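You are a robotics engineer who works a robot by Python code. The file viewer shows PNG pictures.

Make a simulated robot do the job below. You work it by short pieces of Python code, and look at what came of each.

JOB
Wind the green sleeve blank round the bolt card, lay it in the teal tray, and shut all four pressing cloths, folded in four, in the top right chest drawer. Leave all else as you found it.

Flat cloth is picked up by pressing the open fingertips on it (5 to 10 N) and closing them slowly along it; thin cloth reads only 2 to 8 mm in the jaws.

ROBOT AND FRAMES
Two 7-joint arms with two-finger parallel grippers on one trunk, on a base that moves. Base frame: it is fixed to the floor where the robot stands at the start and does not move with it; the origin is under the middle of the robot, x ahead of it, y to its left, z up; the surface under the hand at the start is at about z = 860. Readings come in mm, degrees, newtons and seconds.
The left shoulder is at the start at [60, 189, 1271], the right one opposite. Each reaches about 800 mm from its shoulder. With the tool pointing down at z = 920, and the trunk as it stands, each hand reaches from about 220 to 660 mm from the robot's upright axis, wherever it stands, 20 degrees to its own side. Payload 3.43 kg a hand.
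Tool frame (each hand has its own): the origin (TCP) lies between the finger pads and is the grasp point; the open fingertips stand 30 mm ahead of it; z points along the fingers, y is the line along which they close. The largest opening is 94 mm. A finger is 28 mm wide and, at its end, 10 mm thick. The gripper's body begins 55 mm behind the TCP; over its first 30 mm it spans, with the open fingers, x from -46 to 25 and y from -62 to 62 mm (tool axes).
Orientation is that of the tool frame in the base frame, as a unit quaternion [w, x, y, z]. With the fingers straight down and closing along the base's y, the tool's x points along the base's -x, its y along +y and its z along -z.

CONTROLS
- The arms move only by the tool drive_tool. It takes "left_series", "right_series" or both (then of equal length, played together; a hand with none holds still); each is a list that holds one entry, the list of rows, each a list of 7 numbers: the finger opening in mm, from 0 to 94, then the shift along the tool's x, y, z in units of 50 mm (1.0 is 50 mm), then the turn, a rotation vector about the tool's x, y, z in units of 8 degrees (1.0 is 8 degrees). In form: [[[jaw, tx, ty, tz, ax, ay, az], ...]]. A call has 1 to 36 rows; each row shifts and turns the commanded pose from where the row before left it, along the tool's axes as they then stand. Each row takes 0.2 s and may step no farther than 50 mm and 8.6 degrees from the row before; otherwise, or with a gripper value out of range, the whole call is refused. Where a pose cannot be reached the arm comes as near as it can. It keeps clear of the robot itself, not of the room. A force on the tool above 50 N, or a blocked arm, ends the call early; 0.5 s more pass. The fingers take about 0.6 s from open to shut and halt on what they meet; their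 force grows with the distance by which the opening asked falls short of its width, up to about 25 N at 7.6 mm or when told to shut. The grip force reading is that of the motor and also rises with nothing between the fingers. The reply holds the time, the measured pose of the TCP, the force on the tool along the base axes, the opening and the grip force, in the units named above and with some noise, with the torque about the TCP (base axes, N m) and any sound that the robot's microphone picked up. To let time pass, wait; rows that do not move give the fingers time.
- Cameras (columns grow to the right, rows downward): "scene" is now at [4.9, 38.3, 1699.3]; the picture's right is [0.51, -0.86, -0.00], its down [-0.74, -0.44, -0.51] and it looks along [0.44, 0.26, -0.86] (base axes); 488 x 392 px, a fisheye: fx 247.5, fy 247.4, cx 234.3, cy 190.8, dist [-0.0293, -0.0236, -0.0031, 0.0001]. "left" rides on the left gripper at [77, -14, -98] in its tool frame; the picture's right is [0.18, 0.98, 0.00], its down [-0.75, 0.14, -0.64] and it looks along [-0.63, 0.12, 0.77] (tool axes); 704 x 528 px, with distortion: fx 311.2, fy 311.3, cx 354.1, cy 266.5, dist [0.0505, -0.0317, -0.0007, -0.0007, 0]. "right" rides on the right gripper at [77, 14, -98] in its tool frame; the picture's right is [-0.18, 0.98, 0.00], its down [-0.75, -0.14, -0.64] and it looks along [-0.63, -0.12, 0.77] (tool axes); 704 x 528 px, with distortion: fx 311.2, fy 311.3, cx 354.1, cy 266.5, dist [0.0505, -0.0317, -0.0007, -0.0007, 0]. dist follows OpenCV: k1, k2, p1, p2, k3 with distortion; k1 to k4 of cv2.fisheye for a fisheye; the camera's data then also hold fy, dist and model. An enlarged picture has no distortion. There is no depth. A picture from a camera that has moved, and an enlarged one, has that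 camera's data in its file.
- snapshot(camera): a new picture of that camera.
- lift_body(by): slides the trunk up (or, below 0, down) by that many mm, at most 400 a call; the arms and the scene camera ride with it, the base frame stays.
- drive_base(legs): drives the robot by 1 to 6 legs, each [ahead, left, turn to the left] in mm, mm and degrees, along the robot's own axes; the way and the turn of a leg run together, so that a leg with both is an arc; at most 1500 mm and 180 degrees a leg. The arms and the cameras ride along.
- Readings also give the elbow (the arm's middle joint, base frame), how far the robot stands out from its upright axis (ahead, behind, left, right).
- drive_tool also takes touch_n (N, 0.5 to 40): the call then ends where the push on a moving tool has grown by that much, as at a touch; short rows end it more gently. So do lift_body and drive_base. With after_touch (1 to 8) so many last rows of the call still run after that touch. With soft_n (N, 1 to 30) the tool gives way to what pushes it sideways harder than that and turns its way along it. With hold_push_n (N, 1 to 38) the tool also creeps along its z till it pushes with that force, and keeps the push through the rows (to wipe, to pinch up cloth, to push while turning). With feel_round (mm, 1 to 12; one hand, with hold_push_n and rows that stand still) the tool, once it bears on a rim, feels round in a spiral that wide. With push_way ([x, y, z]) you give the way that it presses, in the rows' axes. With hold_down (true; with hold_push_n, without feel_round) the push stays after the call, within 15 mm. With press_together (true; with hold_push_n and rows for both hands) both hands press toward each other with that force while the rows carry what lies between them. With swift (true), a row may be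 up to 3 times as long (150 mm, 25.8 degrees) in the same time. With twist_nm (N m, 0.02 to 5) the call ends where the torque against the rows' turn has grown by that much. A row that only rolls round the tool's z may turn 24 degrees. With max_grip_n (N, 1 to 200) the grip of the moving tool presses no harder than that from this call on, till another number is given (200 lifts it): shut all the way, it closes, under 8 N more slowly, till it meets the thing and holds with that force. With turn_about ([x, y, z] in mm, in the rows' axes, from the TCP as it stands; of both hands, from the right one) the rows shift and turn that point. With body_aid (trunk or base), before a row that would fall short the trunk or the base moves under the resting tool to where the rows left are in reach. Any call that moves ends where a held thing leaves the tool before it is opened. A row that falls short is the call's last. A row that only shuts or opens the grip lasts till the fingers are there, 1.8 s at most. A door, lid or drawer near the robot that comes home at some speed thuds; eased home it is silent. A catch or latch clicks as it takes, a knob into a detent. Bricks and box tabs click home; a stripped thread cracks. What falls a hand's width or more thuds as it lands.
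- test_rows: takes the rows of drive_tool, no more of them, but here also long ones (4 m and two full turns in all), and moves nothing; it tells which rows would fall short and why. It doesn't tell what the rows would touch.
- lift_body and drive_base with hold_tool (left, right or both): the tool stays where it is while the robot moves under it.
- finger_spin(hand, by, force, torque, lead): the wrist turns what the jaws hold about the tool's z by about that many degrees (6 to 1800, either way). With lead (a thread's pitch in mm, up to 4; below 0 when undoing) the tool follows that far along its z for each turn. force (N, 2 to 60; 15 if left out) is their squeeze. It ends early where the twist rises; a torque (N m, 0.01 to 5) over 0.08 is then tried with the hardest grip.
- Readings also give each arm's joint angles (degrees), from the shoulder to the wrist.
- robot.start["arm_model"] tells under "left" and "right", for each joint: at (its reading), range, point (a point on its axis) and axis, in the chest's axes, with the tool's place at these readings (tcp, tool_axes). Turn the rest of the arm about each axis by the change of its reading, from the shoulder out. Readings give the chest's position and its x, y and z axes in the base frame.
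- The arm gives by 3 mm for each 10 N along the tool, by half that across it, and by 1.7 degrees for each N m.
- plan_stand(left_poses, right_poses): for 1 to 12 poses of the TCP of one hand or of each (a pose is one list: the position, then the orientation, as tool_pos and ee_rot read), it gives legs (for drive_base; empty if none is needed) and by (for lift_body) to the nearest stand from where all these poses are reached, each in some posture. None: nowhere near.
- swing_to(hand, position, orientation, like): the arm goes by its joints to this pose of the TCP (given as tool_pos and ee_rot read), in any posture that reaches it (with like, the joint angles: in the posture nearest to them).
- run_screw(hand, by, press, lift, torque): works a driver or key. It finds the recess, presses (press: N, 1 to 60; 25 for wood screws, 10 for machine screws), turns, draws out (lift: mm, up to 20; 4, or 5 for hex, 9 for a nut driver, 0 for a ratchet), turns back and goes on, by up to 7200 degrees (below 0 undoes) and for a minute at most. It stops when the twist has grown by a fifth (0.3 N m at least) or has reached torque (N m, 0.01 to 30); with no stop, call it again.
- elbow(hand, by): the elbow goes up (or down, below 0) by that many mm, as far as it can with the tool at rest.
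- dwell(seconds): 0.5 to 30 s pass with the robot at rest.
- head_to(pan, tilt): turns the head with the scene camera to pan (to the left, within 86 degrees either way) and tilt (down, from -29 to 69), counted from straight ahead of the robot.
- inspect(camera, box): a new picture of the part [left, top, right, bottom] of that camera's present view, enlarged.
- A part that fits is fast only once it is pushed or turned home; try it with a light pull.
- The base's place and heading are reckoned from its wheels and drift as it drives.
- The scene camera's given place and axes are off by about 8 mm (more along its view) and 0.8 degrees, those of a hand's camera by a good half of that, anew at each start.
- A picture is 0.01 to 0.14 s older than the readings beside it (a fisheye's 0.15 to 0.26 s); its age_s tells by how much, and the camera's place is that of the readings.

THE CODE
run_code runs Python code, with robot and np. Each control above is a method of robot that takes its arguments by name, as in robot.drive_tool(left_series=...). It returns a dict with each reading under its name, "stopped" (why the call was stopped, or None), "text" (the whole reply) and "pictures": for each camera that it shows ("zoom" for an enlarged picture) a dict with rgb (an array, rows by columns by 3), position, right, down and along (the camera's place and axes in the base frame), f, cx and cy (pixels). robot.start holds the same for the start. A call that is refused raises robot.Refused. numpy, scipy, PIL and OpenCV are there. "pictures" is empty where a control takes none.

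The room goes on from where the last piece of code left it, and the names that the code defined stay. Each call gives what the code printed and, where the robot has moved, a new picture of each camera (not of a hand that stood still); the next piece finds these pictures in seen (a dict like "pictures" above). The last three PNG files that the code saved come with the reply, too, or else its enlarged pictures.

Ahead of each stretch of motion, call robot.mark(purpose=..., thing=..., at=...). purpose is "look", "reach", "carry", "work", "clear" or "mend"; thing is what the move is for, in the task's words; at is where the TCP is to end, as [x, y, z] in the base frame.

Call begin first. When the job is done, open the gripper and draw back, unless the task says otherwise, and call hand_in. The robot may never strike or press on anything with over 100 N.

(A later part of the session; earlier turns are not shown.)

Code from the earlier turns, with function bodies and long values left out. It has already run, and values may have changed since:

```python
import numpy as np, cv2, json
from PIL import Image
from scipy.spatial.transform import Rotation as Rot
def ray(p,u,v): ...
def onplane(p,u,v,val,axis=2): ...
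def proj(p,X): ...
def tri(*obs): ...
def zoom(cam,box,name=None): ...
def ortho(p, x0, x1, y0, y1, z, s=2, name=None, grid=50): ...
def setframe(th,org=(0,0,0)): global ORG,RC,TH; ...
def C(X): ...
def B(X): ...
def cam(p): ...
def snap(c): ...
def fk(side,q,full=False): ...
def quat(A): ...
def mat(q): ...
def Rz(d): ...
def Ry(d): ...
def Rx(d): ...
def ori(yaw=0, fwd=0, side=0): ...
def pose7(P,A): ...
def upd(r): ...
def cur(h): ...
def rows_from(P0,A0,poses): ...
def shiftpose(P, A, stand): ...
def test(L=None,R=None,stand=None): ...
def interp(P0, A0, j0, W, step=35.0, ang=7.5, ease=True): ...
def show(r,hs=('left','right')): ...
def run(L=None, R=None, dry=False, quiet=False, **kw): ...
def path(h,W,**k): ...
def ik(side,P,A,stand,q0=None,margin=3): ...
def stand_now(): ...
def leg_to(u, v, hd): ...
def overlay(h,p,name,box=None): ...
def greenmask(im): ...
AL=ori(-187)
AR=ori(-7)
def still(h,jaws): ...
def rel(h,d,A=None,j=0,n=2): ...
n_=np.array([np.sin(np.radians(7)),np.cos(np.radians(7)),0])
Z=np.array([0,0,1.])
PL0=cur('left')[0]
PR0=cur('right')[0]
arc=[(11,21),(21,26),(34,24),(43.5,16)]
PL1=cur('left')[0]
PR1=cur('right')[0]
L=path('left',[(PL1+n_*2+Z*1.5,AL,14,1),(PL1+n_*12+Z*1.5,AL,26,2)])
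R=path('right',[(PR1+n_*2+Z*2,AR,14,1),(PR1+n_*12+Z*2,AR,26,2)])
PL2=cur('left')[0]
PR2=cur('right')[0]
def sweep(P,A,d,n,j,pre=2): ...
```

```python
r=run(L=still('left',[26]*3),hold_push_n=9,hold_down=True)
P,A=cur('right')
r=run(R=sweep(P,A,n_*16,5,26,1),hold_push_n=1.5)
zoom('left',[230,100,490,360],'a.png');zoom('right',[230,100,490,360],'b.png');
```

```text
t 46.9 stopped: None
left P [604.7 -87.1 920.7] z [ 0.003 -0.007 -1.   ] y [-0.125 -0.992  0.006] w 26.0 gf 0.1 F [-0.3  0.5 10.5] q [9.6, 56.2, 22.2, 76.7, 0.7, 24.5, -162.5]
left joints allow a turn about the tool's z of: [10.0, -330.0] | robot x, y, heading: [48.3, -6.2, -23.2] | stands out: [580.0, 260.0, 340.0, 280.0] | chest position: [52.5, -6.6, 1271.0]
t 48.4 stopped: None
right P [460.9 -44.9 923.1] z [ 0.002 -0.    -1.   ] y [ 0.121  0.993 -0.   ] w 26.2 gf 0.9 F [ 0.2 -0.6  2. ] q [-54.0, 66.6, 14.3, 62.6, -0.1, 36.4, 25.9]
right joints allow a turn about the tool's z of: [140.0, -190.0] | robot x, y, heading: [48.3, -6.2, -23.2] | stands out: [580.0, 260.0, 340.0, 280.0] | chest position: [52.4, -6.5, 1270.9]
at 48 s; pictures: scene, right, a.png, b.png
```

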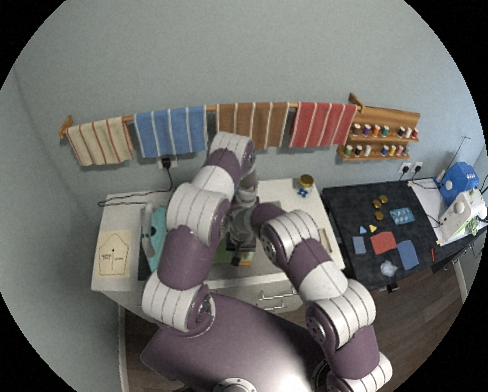

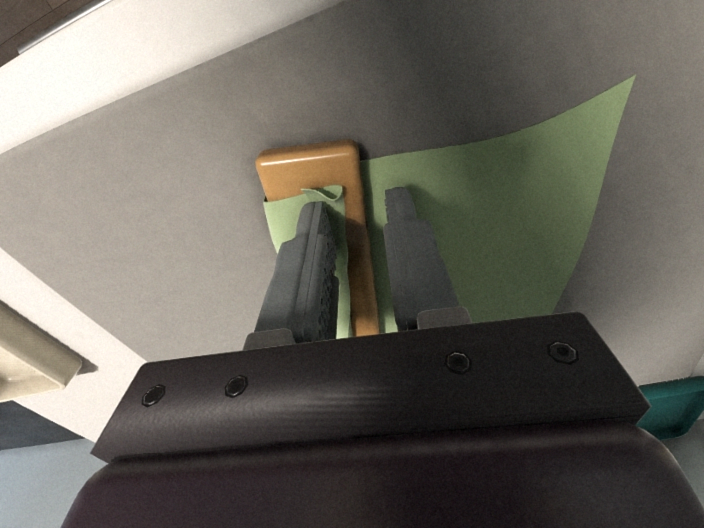

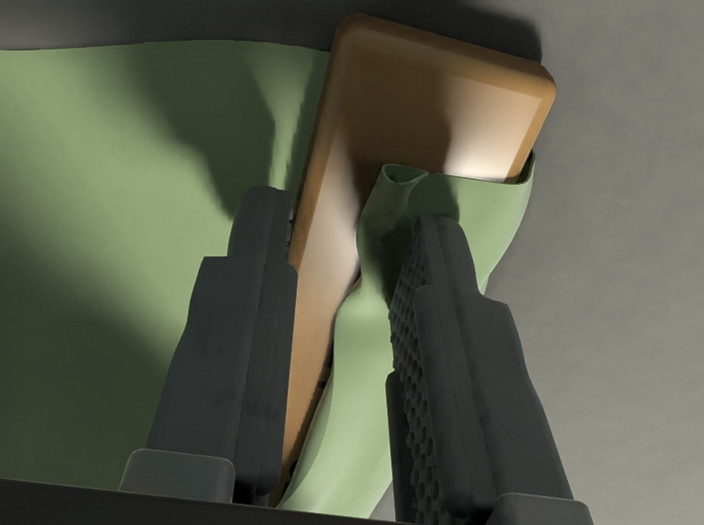

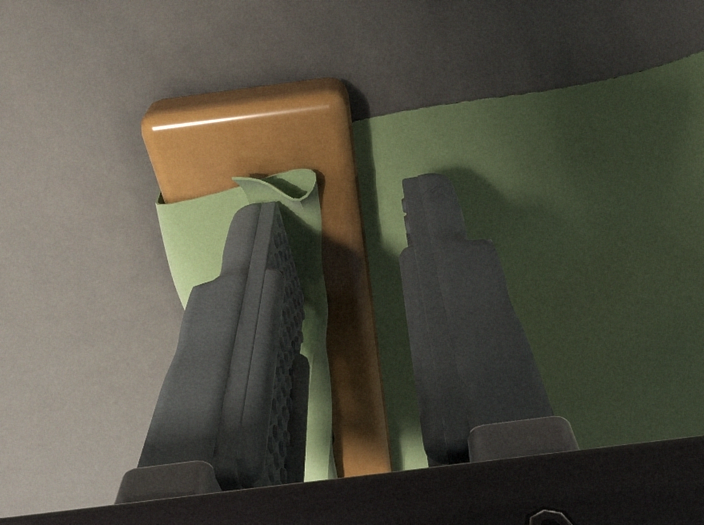

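```python
P,A=cur('right')
r=run(R=[(P+n_*d-Z*z,A,26) for d,z in[(3,0.3),(6,0.5),(9,0.8),(12,1),(16,1.5),(20,2.5),(24,3),(28,3)]])
zoom('left',[230,100,490,360],'a.png');zoom('right',[230,100,490,360],'b.png');
```

```text
t 50.3 stopped: None
right P [464.5 -17.  922.3] z [ 0.006 -0.003 -1.   ] y [ 0.121  0.993 -0.002] w 26.8 gf 1.3 F [ 1.5 -3.2  6.7] q [-56.9, 69.7, 12.2, 58.4, -0.4, 39.4, 29.1]
right joints allow a turn about the tool's z of: [140.0, -200.0] | robot x, y, heading: [48.3, -6.2, -23.2] | stands out: [580.0, 260.0, 340.0, 280.0] | chest position: [52.0, -6.9, 1271.1]
at 50 s; pictures: scene, right, a.png, b.png
```

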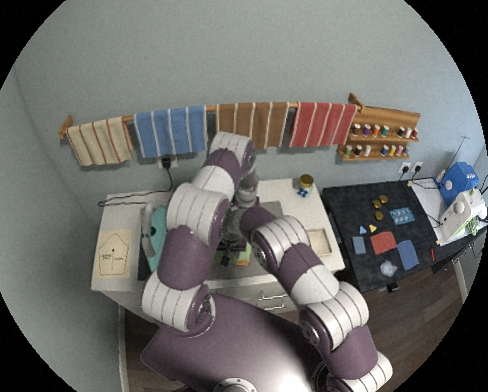

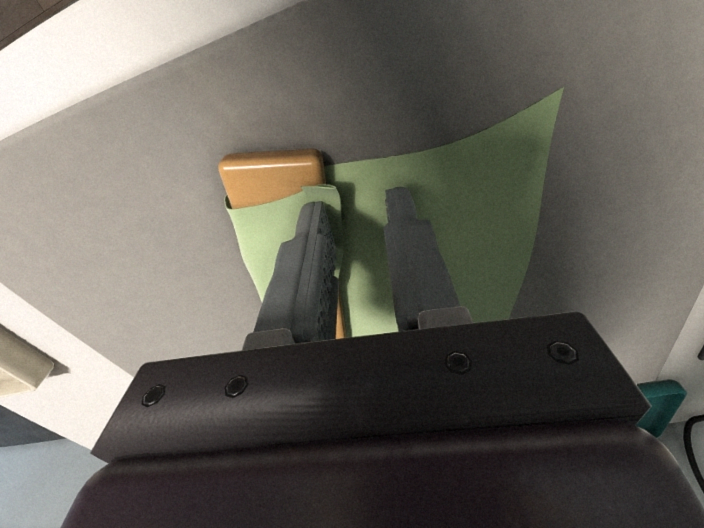

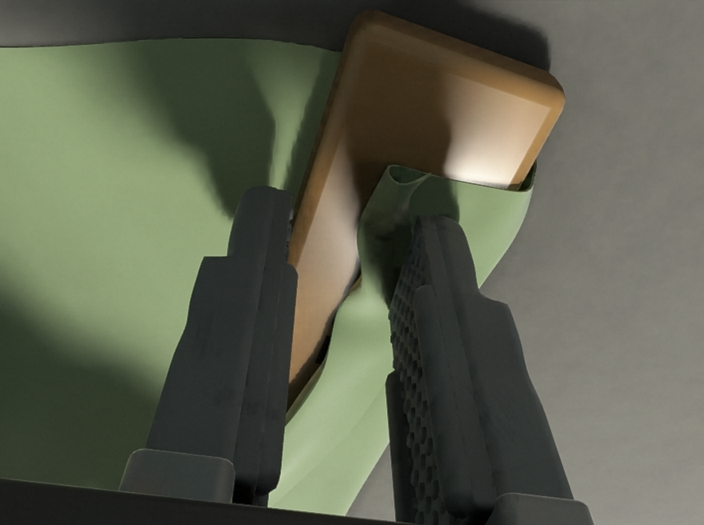

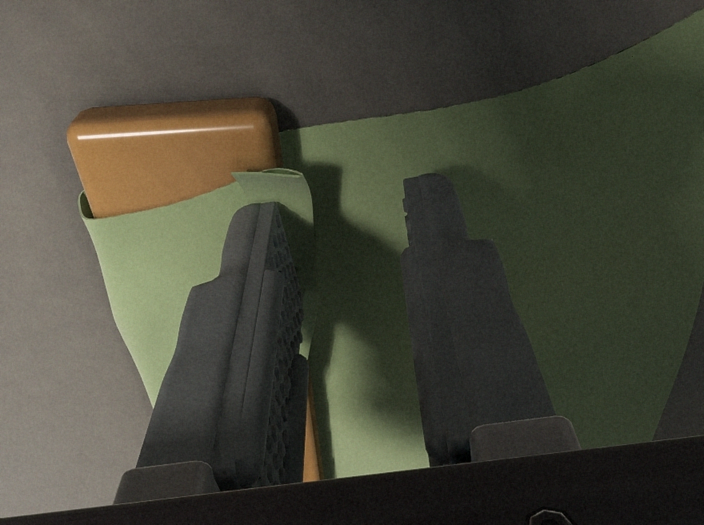

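```python
robot.mark(purpose='reach',thing='long flap of the green sleeve blank',at=list(B([605,45,907])))
PL=cur('left')[0];PR=cur('right')[0]
L=path('left',[(PL+Z*16,AL,26,1),([612,-20,965],ori(-180),26,3)])
R=path('right',[(PR+Z*16,AR,26,1),([445,5,975],ori(-7,3),26,3)])
t=run(L,R,dry=True)
if 'short' not in t:
    r=run(L,R)
    pl=cam(snap('left'));pr=cam(snap('right'))
    Image.fromarray(np.hstack([ortho(pl,390,690,-160,120,877,2,None,20),ortho(pr,390,690,-160,120,877,2,None,20)])).save('a.png')
```

```text
4 rows: every row is in reach
t 51.7 stopped: None
left P [611.6 -19.5 961.9] z [ 0.001  0.006 -1.   ] y [ 0.003 -1.    -0.006] w 26.0 gf 0.1 F [-0.2 -0.1  0. ] q [17.9, 47.0, 23.7, 84.5, -0.9, 24.9, -161.9]
right P [444.8   6.  972.4] z [ 0.049  0.002 -0.999] y [0.121 0.993 0.008] w 26.0 gf 0.1 F [-0.4  0.1 -0.3] q [-60.5, 57.7, 15.5, 68.6, -2.0, 35.5, 34.0]
left joints allow a turn about the tool's z of: [10.0, -330.0] | right joints allow a turn about the tool's z of: [130.0, -200.0] | robot x, y, heading: [48.3, -6.2, -23.2] | stands out: [540.0, 260.0, 400.0, 280.0] | chest position: [53.1, -5.5, 1270.9]
at 52 s; pictures: scene, right, left, a.png
```

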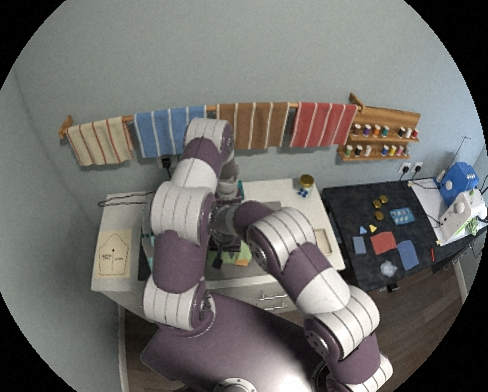

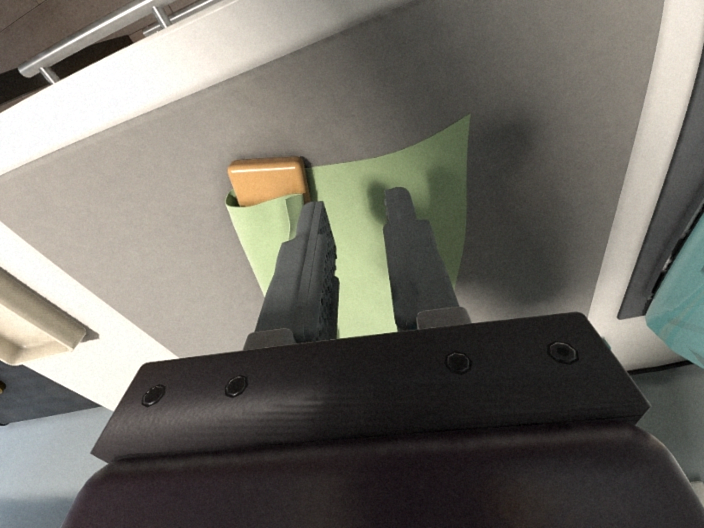

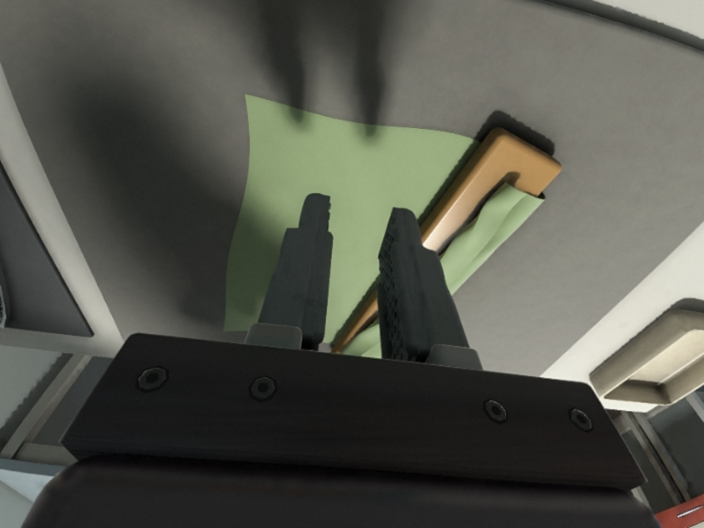

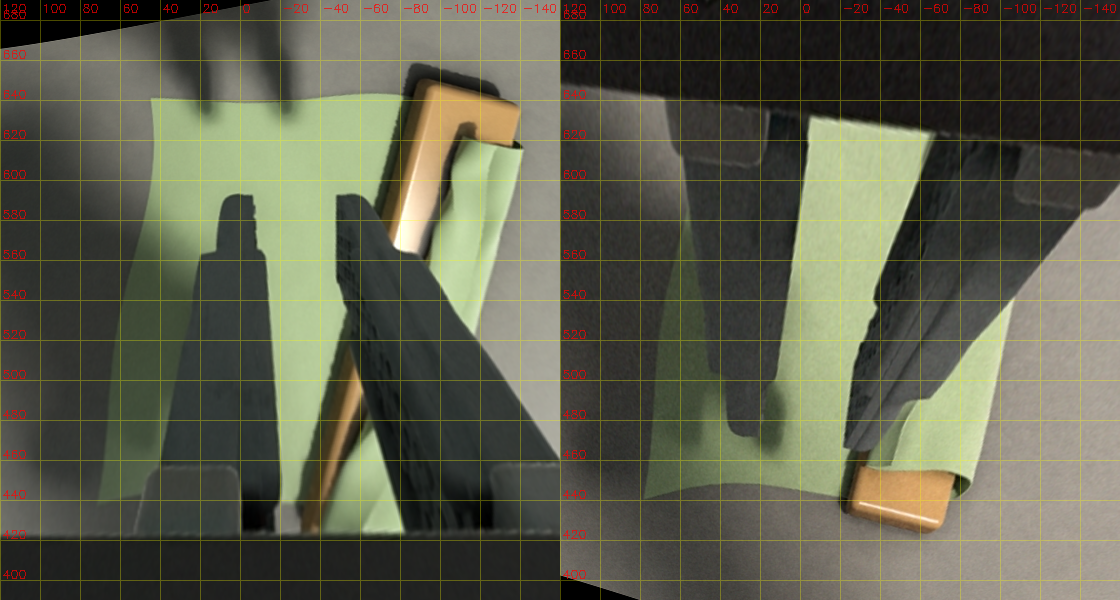

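```python
AL=ori(-180.5);AR=ori(-7,1.5)
L=path('left',[([612,31,930],AL,22,3),([612,34,912],AL,22,2)])
R=path('right',[([464,57,932],AR,22,3),([465,62,913],AR,22,2)])
t=run(L,R,dry=True)
if 'short' not in t:
    r=run(L,R)
    pl=cam(zoom('left',[250,110,470,290],'a.png'));pr=cam(zoom('right',[250,110,470,290],'b.png'))
    Image.fromarray(np.hstack([ortho(pl,570,660,-10,80,877,5,None,10),ortho(pr,420,510,20,110,877,5,None,10)])).save('c.png')
```

```text
5 rows: every row is in reach
t 53.3 stopped: None
left P [612.6  34.3 911.6] z [-0.006 -0.003 -1.   ] y [-0.005 -1.     0.003] w 23.0 gf 0.0 F [-0.  -0.2  0. ] q [25.4, 53.1, 26.0, 81.7, 0.5, 19.4, -171.1]
right P [465.3  61.7 913. ] z [ 0.024  0.    -1.   ] y [0.119 0.993 0.003] w 23.0 gf 0.1 F [-0.4 -0.  -0.5] q [-64.7, 79.4, 6.7, 46.4, -1.0, 46.1, 37.3]
left joints allow a turn about the tool's z of: [0.0, -340.0] | right joints allow a turn about the tool's z of: [130.0, -210.0] | robot x, y, heading: [48.3, -6.2, -23.2] | stands out: [510.0, 260.0, 450.0, 270.0] | chest position: [53.5, -5.2, 1270.9]
at 53 s; pictures: scene, right, left, a.png, b.png, c.png
```

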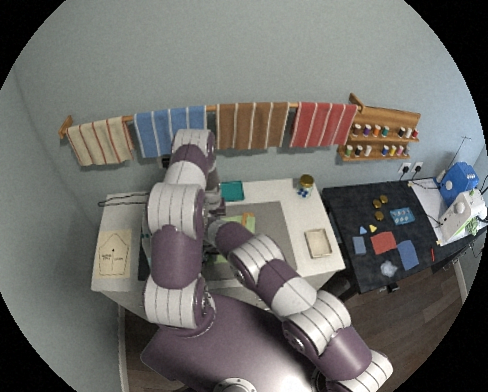

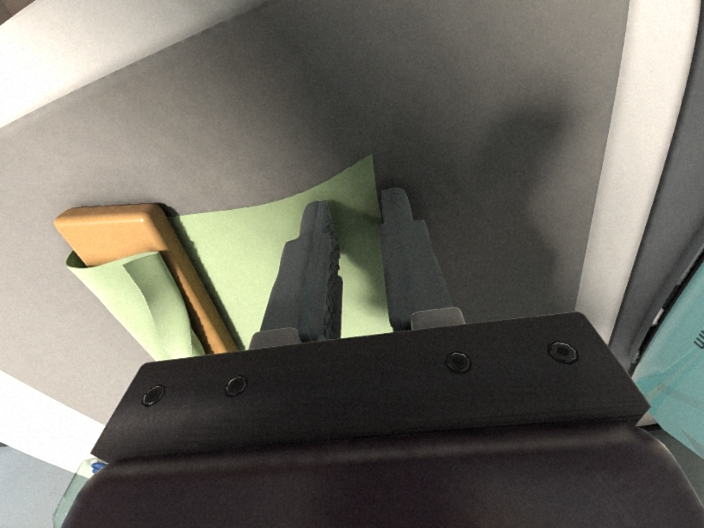

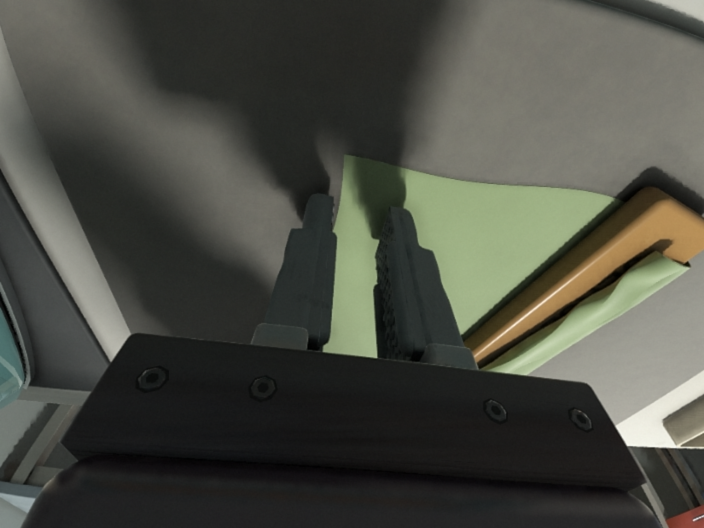

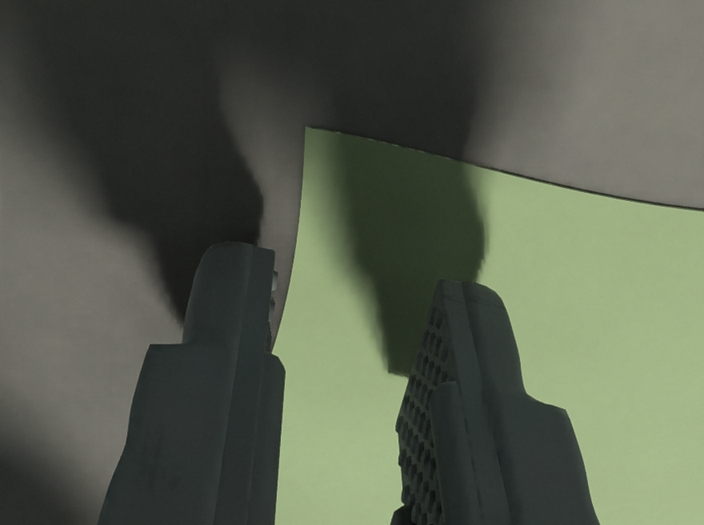

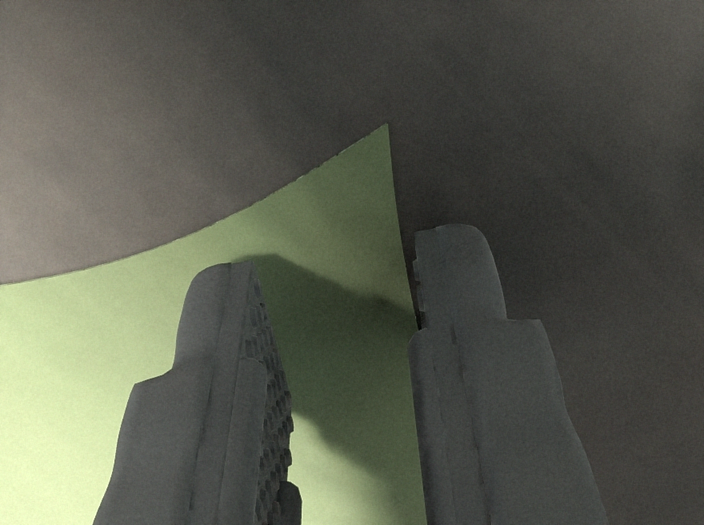

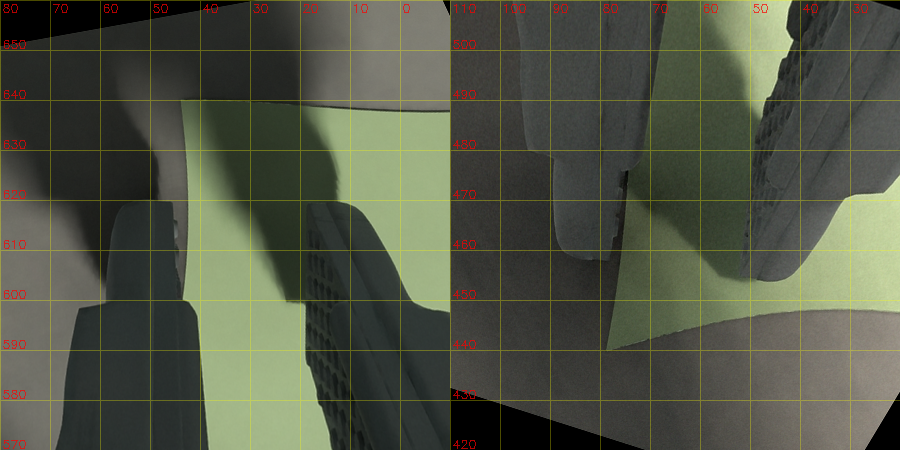

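```python
r=run(path('left',[([612,31.5,908],AL,23,2)]),path('right',[([465,60,909],AR,23,2)]),quiet=True)
J=[23,23,23,19,15,12,0,0,0]
r=run(still('left',J),still('right',J),hold_push_n=6)
zoom('left',[250,110,470,290],'a.png');zoom('right',[250,110,470,290],'b.png');
```

```text
t 61.4 stopped: None
left P [611.9  30.6 905.8] z [ 0.01  -0.001 -1.   ] y [-0.011 -1.     0.001] w 2.2 gf 4.2 F [ 0.1 -0.4  5.5] q [24.8, 53.9, 26.3, 81.2, -0.2, 17.9, -170.1]
right P [465.2  59.9 908.1] z [ 0.03   0.007 -1.   ] y [0.119 0.993 0.011] w 2.5 gf 3.5 F [-0.2 -0.4  5.8] q [-64.5, 79.9, 7.0, 46.2, -0.7, 45.2, 36.8]
left joints allow a turn about the tool's z of: [0.0, -340.0] | right joints allow a turn about the tool's z of: [130.0, -210.0] | robot x, y, heading: [48.3, -6.2, -23.2] | stands out: [510.0, 260.0, 440.0, 280.0] | chest position: [52.6, -5.8, 1271.0]
at 61 s; pictures: scene, right, left, a.png, b.png
```

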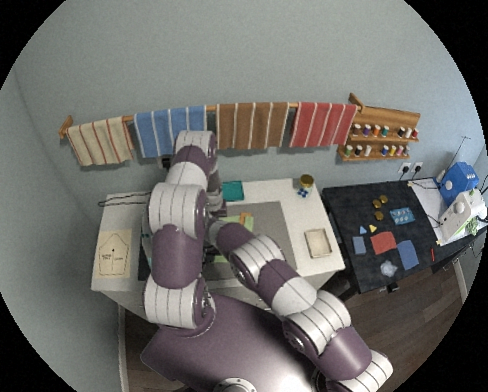

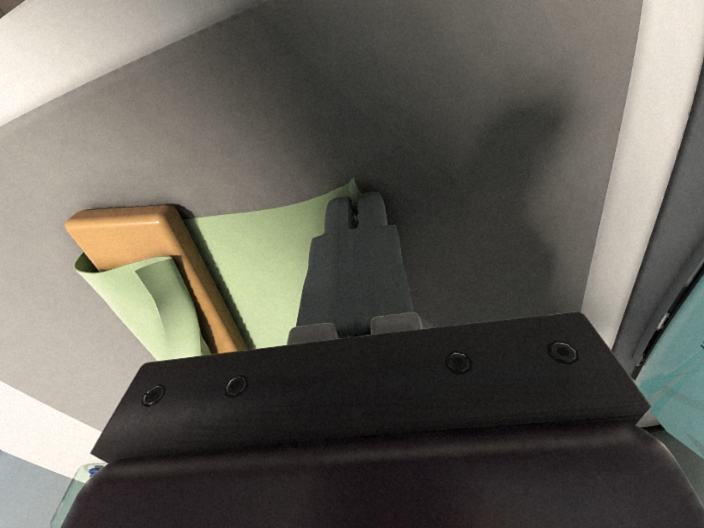

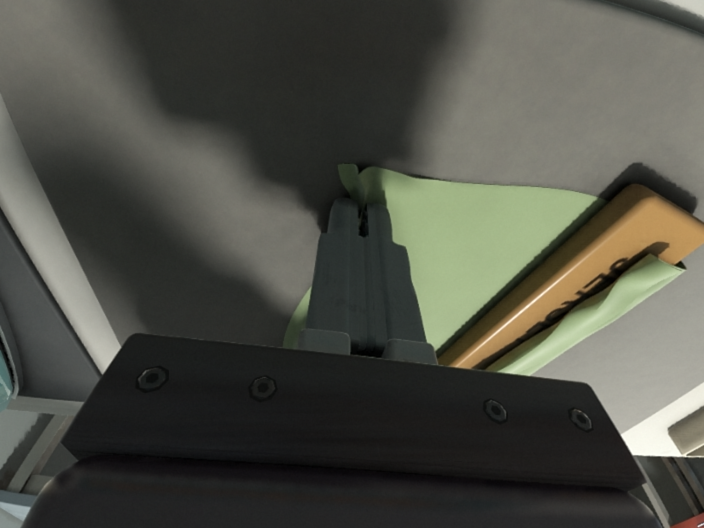

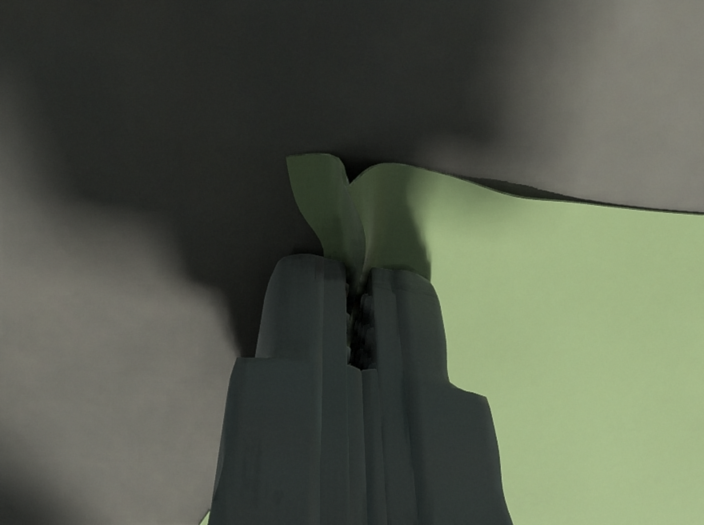

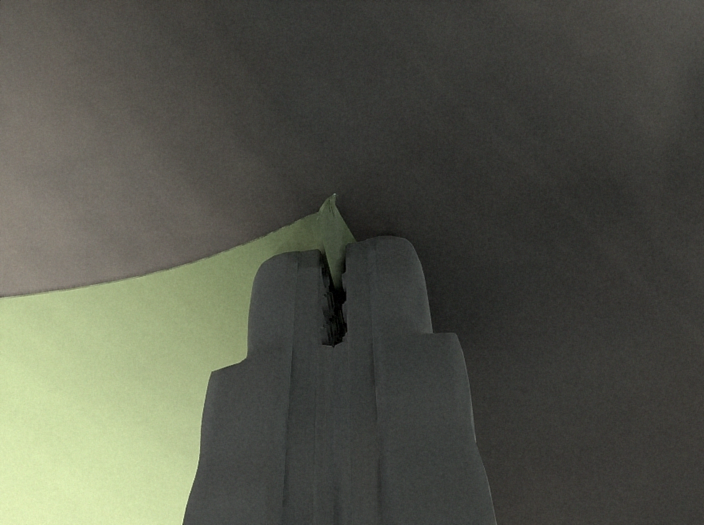

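```python
pl=cam(snap('left'));pr=cam(snap('right'))
# bottom left edge of the card on the cloth
print('L',onplane(pl,607,205,876).round(1),onplane(pl,440,362,876).round(1))
print('R',onplane(pr,185,219,877).round(1),onplane(pr,244,345,877).round(1))
Image.fromarray(np.hstack([ortho(pl,390,690,-160,120,877,2,None,20),ortho(pr,390,690,-160,120,877,2,None,20)])).save('a.png')
```

```text
L [638.7 -80.7 876. ] [507.4 -49.3 876. ]
R [442.1 -14.5 877. ] [539.8 -41.3 877. ]
at 61 s; pictures: a.png
```

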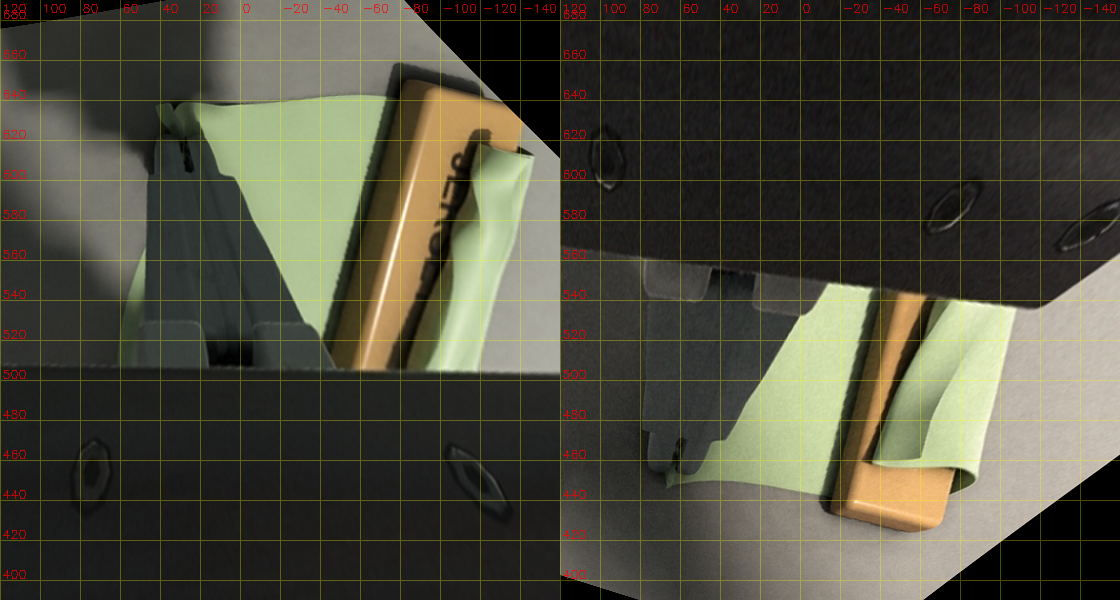

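```python
robot.mark(purpose='work',thing='wind the long flap of the blank round the bolt card',at=list(B([560,-150,915])))
nn=np.array([np.sin(np.radians(14)),np.cos(np.radians(14)),0]);aa=np.array([nn[1],-nn[0],0])
PL0=cur('left')[0];PR0=cur('right')[0]
def wind(P0,Rr,A0,A1,end):
    out=[(P0,A0,0)];ths=[15,32,50,70,90,110,130,150,166]
    for i,t in enumerate(ths):
        s=(i+1)/len(ths);t=np.radians(t)
        if t<=np.pi/2: n,z=(Rr-1.5)*np.cos(t),(Rr-1.5)*np.sin(t)
        else: n,z=(Rr-18)*np.cos(t),16+(Rr-18)*np.sin(t)
        A=A0@Rot.from_rotvec(Rot.from_matrix(A0.T@A1).as_rotvec()*s).as_matrix()
        out.append((P0+nn*(n-Rr)+Z*z+aa*8*s,A,0))
    return out
L=wind(PL0,102,AL,ori(-190),0);R=wind(PR0,80.5,AR,ori(-14),0)
t=run(L,R,dry=True)
if 'short' not in t:
    r=run(L[:6],R[:6])
```

```text
10 rows: every row is in reach
t 63.8 stopped: None
left P [ 591.8  -70.8 1003. ] z [-0.006  0.003 -1.   ] y [-0.099 -0.995 -0.002] w 2.2 gf 4.6 F [-0.3  0.1  0. ] q [10.6, 40.9, 23.0, 87.4, 0.0, 29.0, -161.3]
right P [449.4 -19.  984.4] z [ 0.009 -0.008 -1.   ] y [ 0.194  0.981 -0.006] w 2.5 gf 2.7 F [ 0.2 -0.  -0.4] q [-57.5, 56.3, 15.4, 68.5, -1.1, 39.4, 34.6]
left joints allow a turn about the tool's z of: [10.0, -330.0] | right joints allow a turn about the tool's z of: [130.0, -200.0] | robot x, y, heading: [48.3, -6.2, -23.2] | stands out: [560.0, 260.0, 350.0, 280.0] | chest position: [53.6, -6.0, 1270.9]
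at 64 s; pictures: scene, right, left
```

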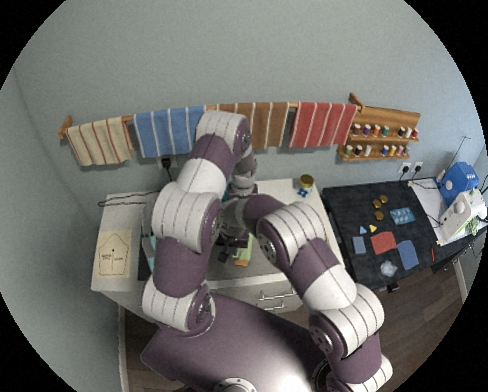

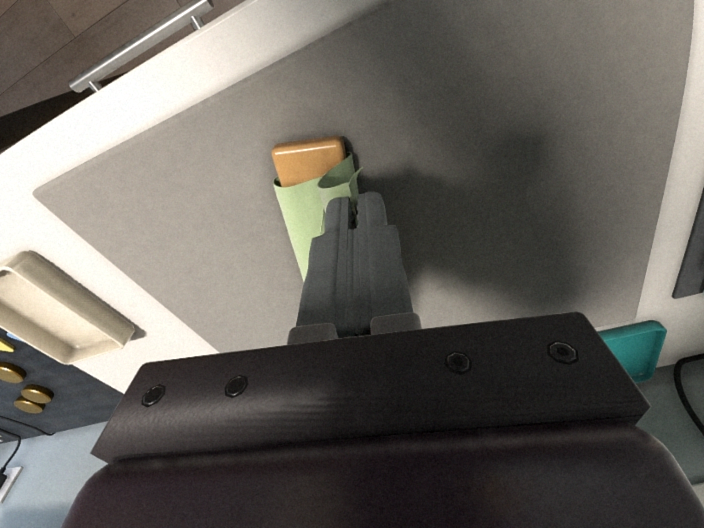

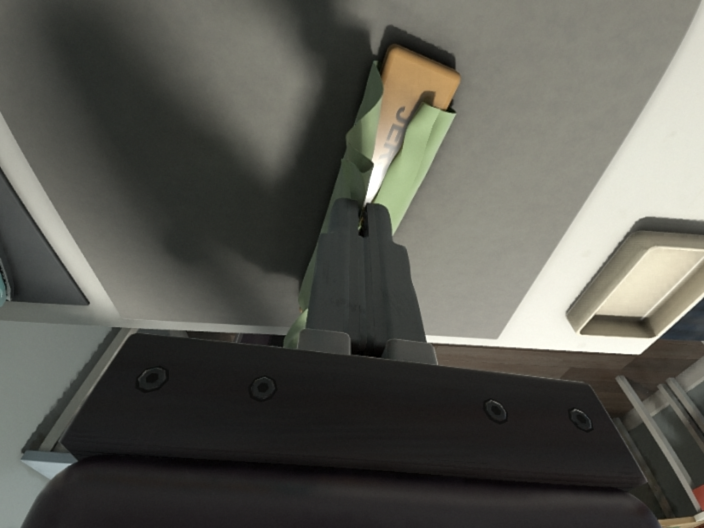

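```python
def reb(h,W): return W
L2_=L[6:]+[(PL0+nn*(-102-46-35)+Z*9+aa*8,ori(-190),0)]
R2_=R[6:]+[(PR0+nn*(-80.5-46-16)+Z*20+aa*8,ori(-14),0)]
t=run(L2_,R2_,dry=True)
if 'short' not in t:
    r=run(L2_,R2_)
    zoom('left',[200,60,500,340],'a.png');zoom('right',[220,100,520,340],'b.png');
```

```text
5 rows: every row is in reach
t 66.0 stopped: None
left P [ 575.8 -147.9  914.8] z [ 0.002 -0.    -1.   ] y [-0.173 -0.985  0.   ] w 2.2 gf 4.9 F [-0.3  0.3  0.1] q [0.7, 57.4, 22.7, 74.2, -0.3, 25.5, -155.3]
right P [439.9 -79.6 928. ] z [ 0.004  0.007 -1.   ] y [0.243 0.97  0.008] w 2.5 gf 4.1 F [-0.1 -0.2 -0.1] q [-50.7, 58.8, 20.1, 70.7, 0.4, 30.0, 29.3]
left joints allow a turn about the tool's z of: [10.0, -320.0] | right joints allow a turn about the tool's z of: [140.0, -200.0] | robot x, y, heading: [48.3, -6.2, -23.2] | stands out: [590.0, 260.0, 270.0, 280.0] | chest position: [53.6, -6.9, 1270.9]
at 66 s; pictures: scene, right, left, a.png, b.png
```

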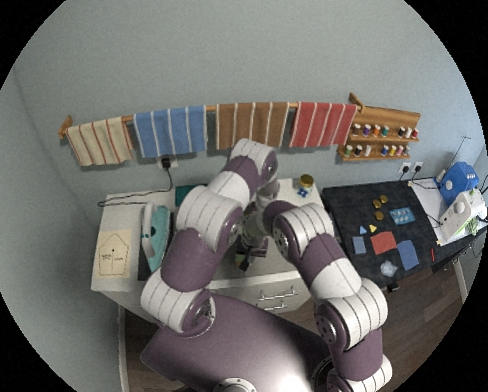

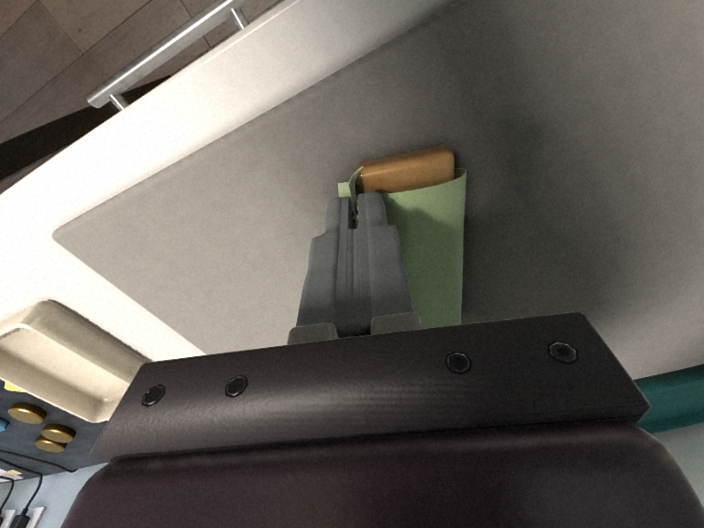

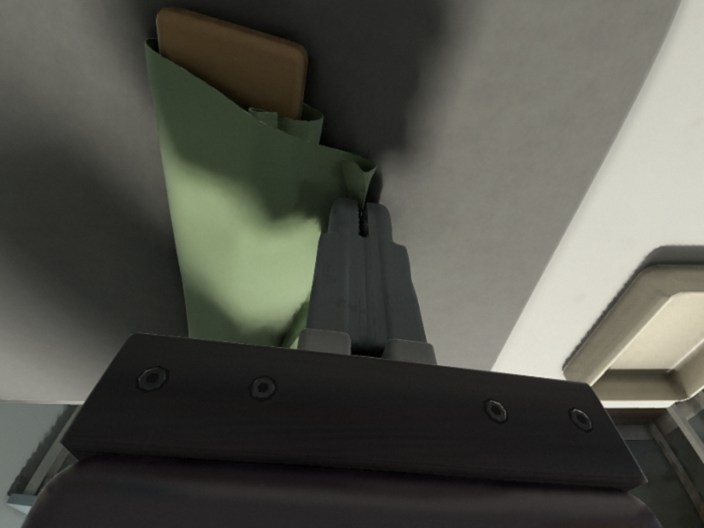

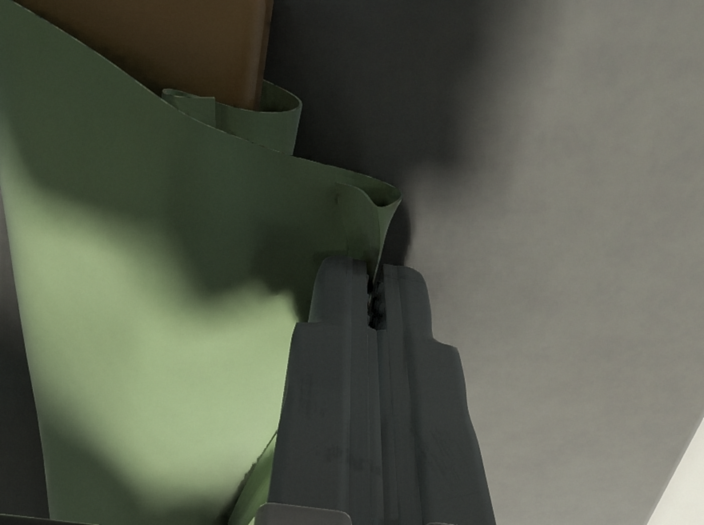

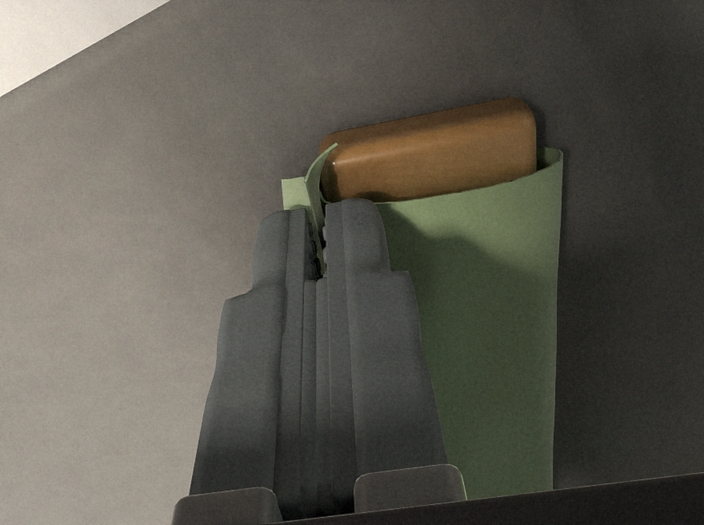

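```python
pl=cam(snap('left'));pr=cam(snap('right'))
Image.fromarray(np.hstack([ortho(pl,520,680,-180,-40,890,3.5,None,10),ortho(pr,390,550,-130,10,891,3.5,None,10)])).save('a.png')
zoom('right',[320,130,480,250],'b.png');
```

```text
at 66 s; pictures: a.png, b.png
```

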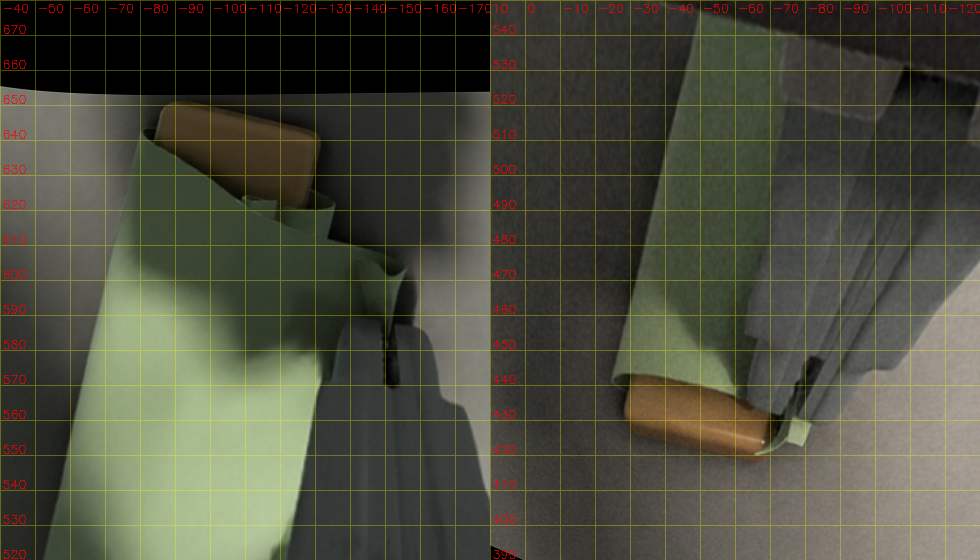

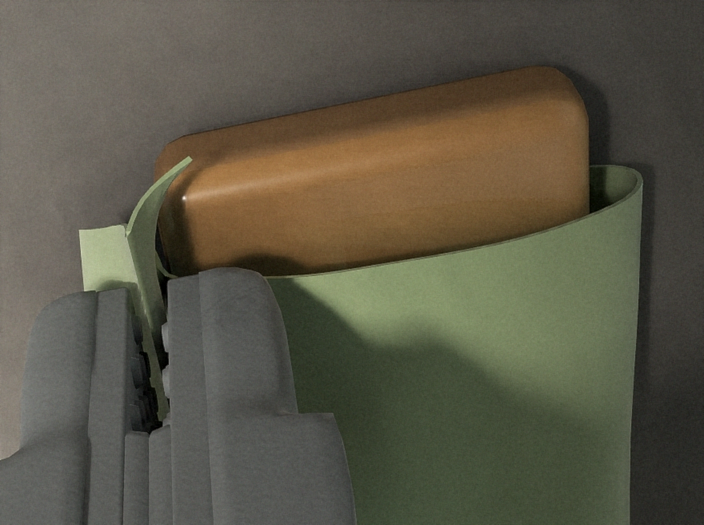

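```python
PL,AL=cur('left');PR,AR=cur('right')
L=path('left',[(PL-nn*8-Z*4,AL,0,2)]);R=path('right',[(PR-nn*12-Z*13,AR,0,2)])
r=run(L,R)
zoom('left',[140,0,480,340],'a.png');zoom('right',[300,110,540,300],'b.png');
```

```text
t 67.6 stopped: None
left P [ 573.5 -155.3  910.7] z [ 0.002 -0.    -1.   ] y [-0.173 -0.985  0.   ] w 2.2 gf 4.0 F [-0.4  0.2  0.3] q [-0.2, 58.4, 22.5, 73.2, -0.3, 25.7, -154.4]
right P [435.2 -91.6 914.7] z [ 0.004  0.007 -1.   ] y [0.243 0.97  0.008] w 2.5 gf 3.0 F [ 0.2 -0.4  0. ] q [-49.5, 59.6, 21.1, 71.0, 0.4, 27.8, 28.1]
left joints allow a turn about the tool's z of: [10.0, -320.0] | right joints allow a turn about the tool's z of: [140.0, -200.0] | robot x, y, heading: [48.3, -6.2, -23.2] | stands out: [600.0, 260.0, 270.0, 280.0] | chest position: [53.7, -7.0, 1270.9]
at 68 s; pictures: scene, right, left, a.png, b.png
```

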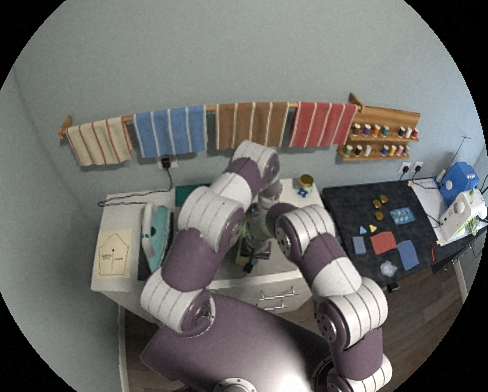

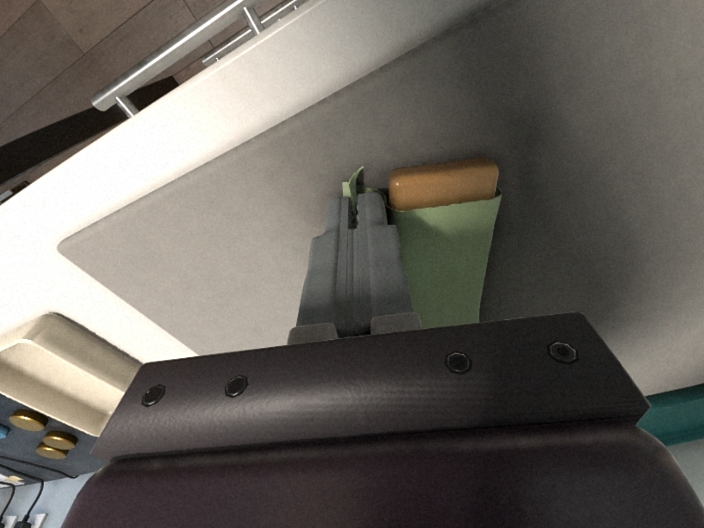

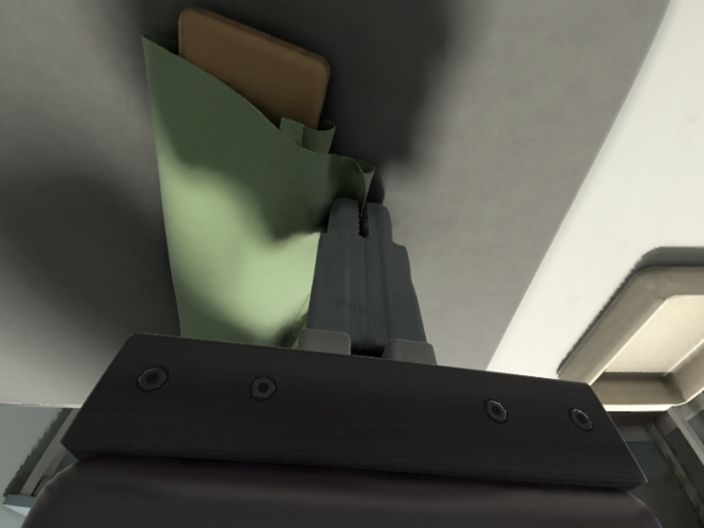

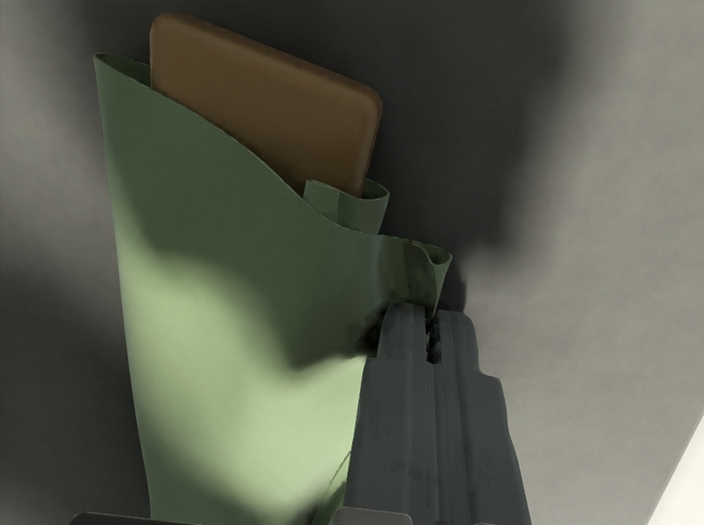

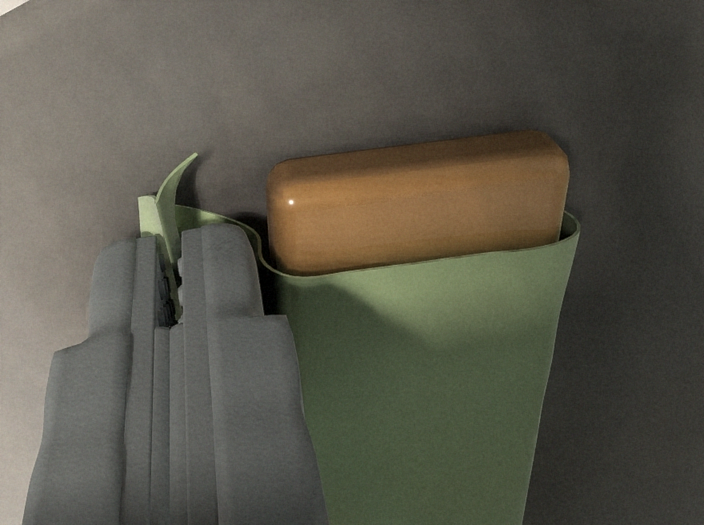

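```python
robot.mark(purpose='clear',thing='green sleeve blank',at=list(B([400,-230,1020])))
PL,AL=cur('left');PR,AR=cur('right')
L=path('left',[(PL-nn*6-Z*1.5,AL,14,1),(PL-nn*16-Z*2,AL,20,1),(PL-nn*28,AL,24,1),(PL-nn*34+Z*25,AL,34,1),([590,-150,975],ori(-192),50,2),([570,-100,990],ori(-193),70,3)])
R=path('right',[(PR-nn*6-Z*3,AR,14,1),(PR-nn*16-Z*4,AR,20,1),(PR-nn*28-Z*2,AR,24,1),(PR-nn*36+Z*25,AR,30,1),([405,-190,985],ori(-10),40,2),([400,-280,1020],ori(0),40,3)])
t=run(L,R,dry=True)
if 'short' not in t:
    r=run(L,R)
    pl=cam(snap('left'));pr=cam(snap('right'))
    Image.fromarray(np.hstack([ortho(pl,390,690,-220,20,888,2.2,None,20),ortho(pr,390,690,-220,20,888,2.2,None,20)])).save('a.png')
    zoom('right',[440,100,704,340],'b.png');
```

```text
9 rows: every row is in reach
t 70.6 stopped: None
left P [ 569.3 -100.3  990. ] z [-0.    -0.002 -1.   ] y [-0.229 -0.973  0.002] w 70.2 gf 0.1 F [-0.1 -0.1  0.1] q [5.8, 40.9, 25.1, 87.7, 0.1, 26.1, -164.2]
right P [ 401.8 -279.2 1020.5] z [-0.005 -0.006 -1.   ] y [ 0.001  1.    -0.006] w 40.5 gf 0.0 F [-0.1  0.3 -0.4] q [-25.3, 37.3, 23.8, 88.9, -0.7, 30.0, -9.1]
left joints allow a turn about the tool's z of: [0.0, -330.0] | right joints allow a turn about the tool's z of: [180.0, -160.0] | robot x, y, heading: [48.3, -6.2, -23.2] | stands out: [560.0, 260.0, 300.0, 280.0] | chest position: [53.6, -7.4, 1270.8]
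at 71 s; pictures: scene, right, left, a.png, b.png
```

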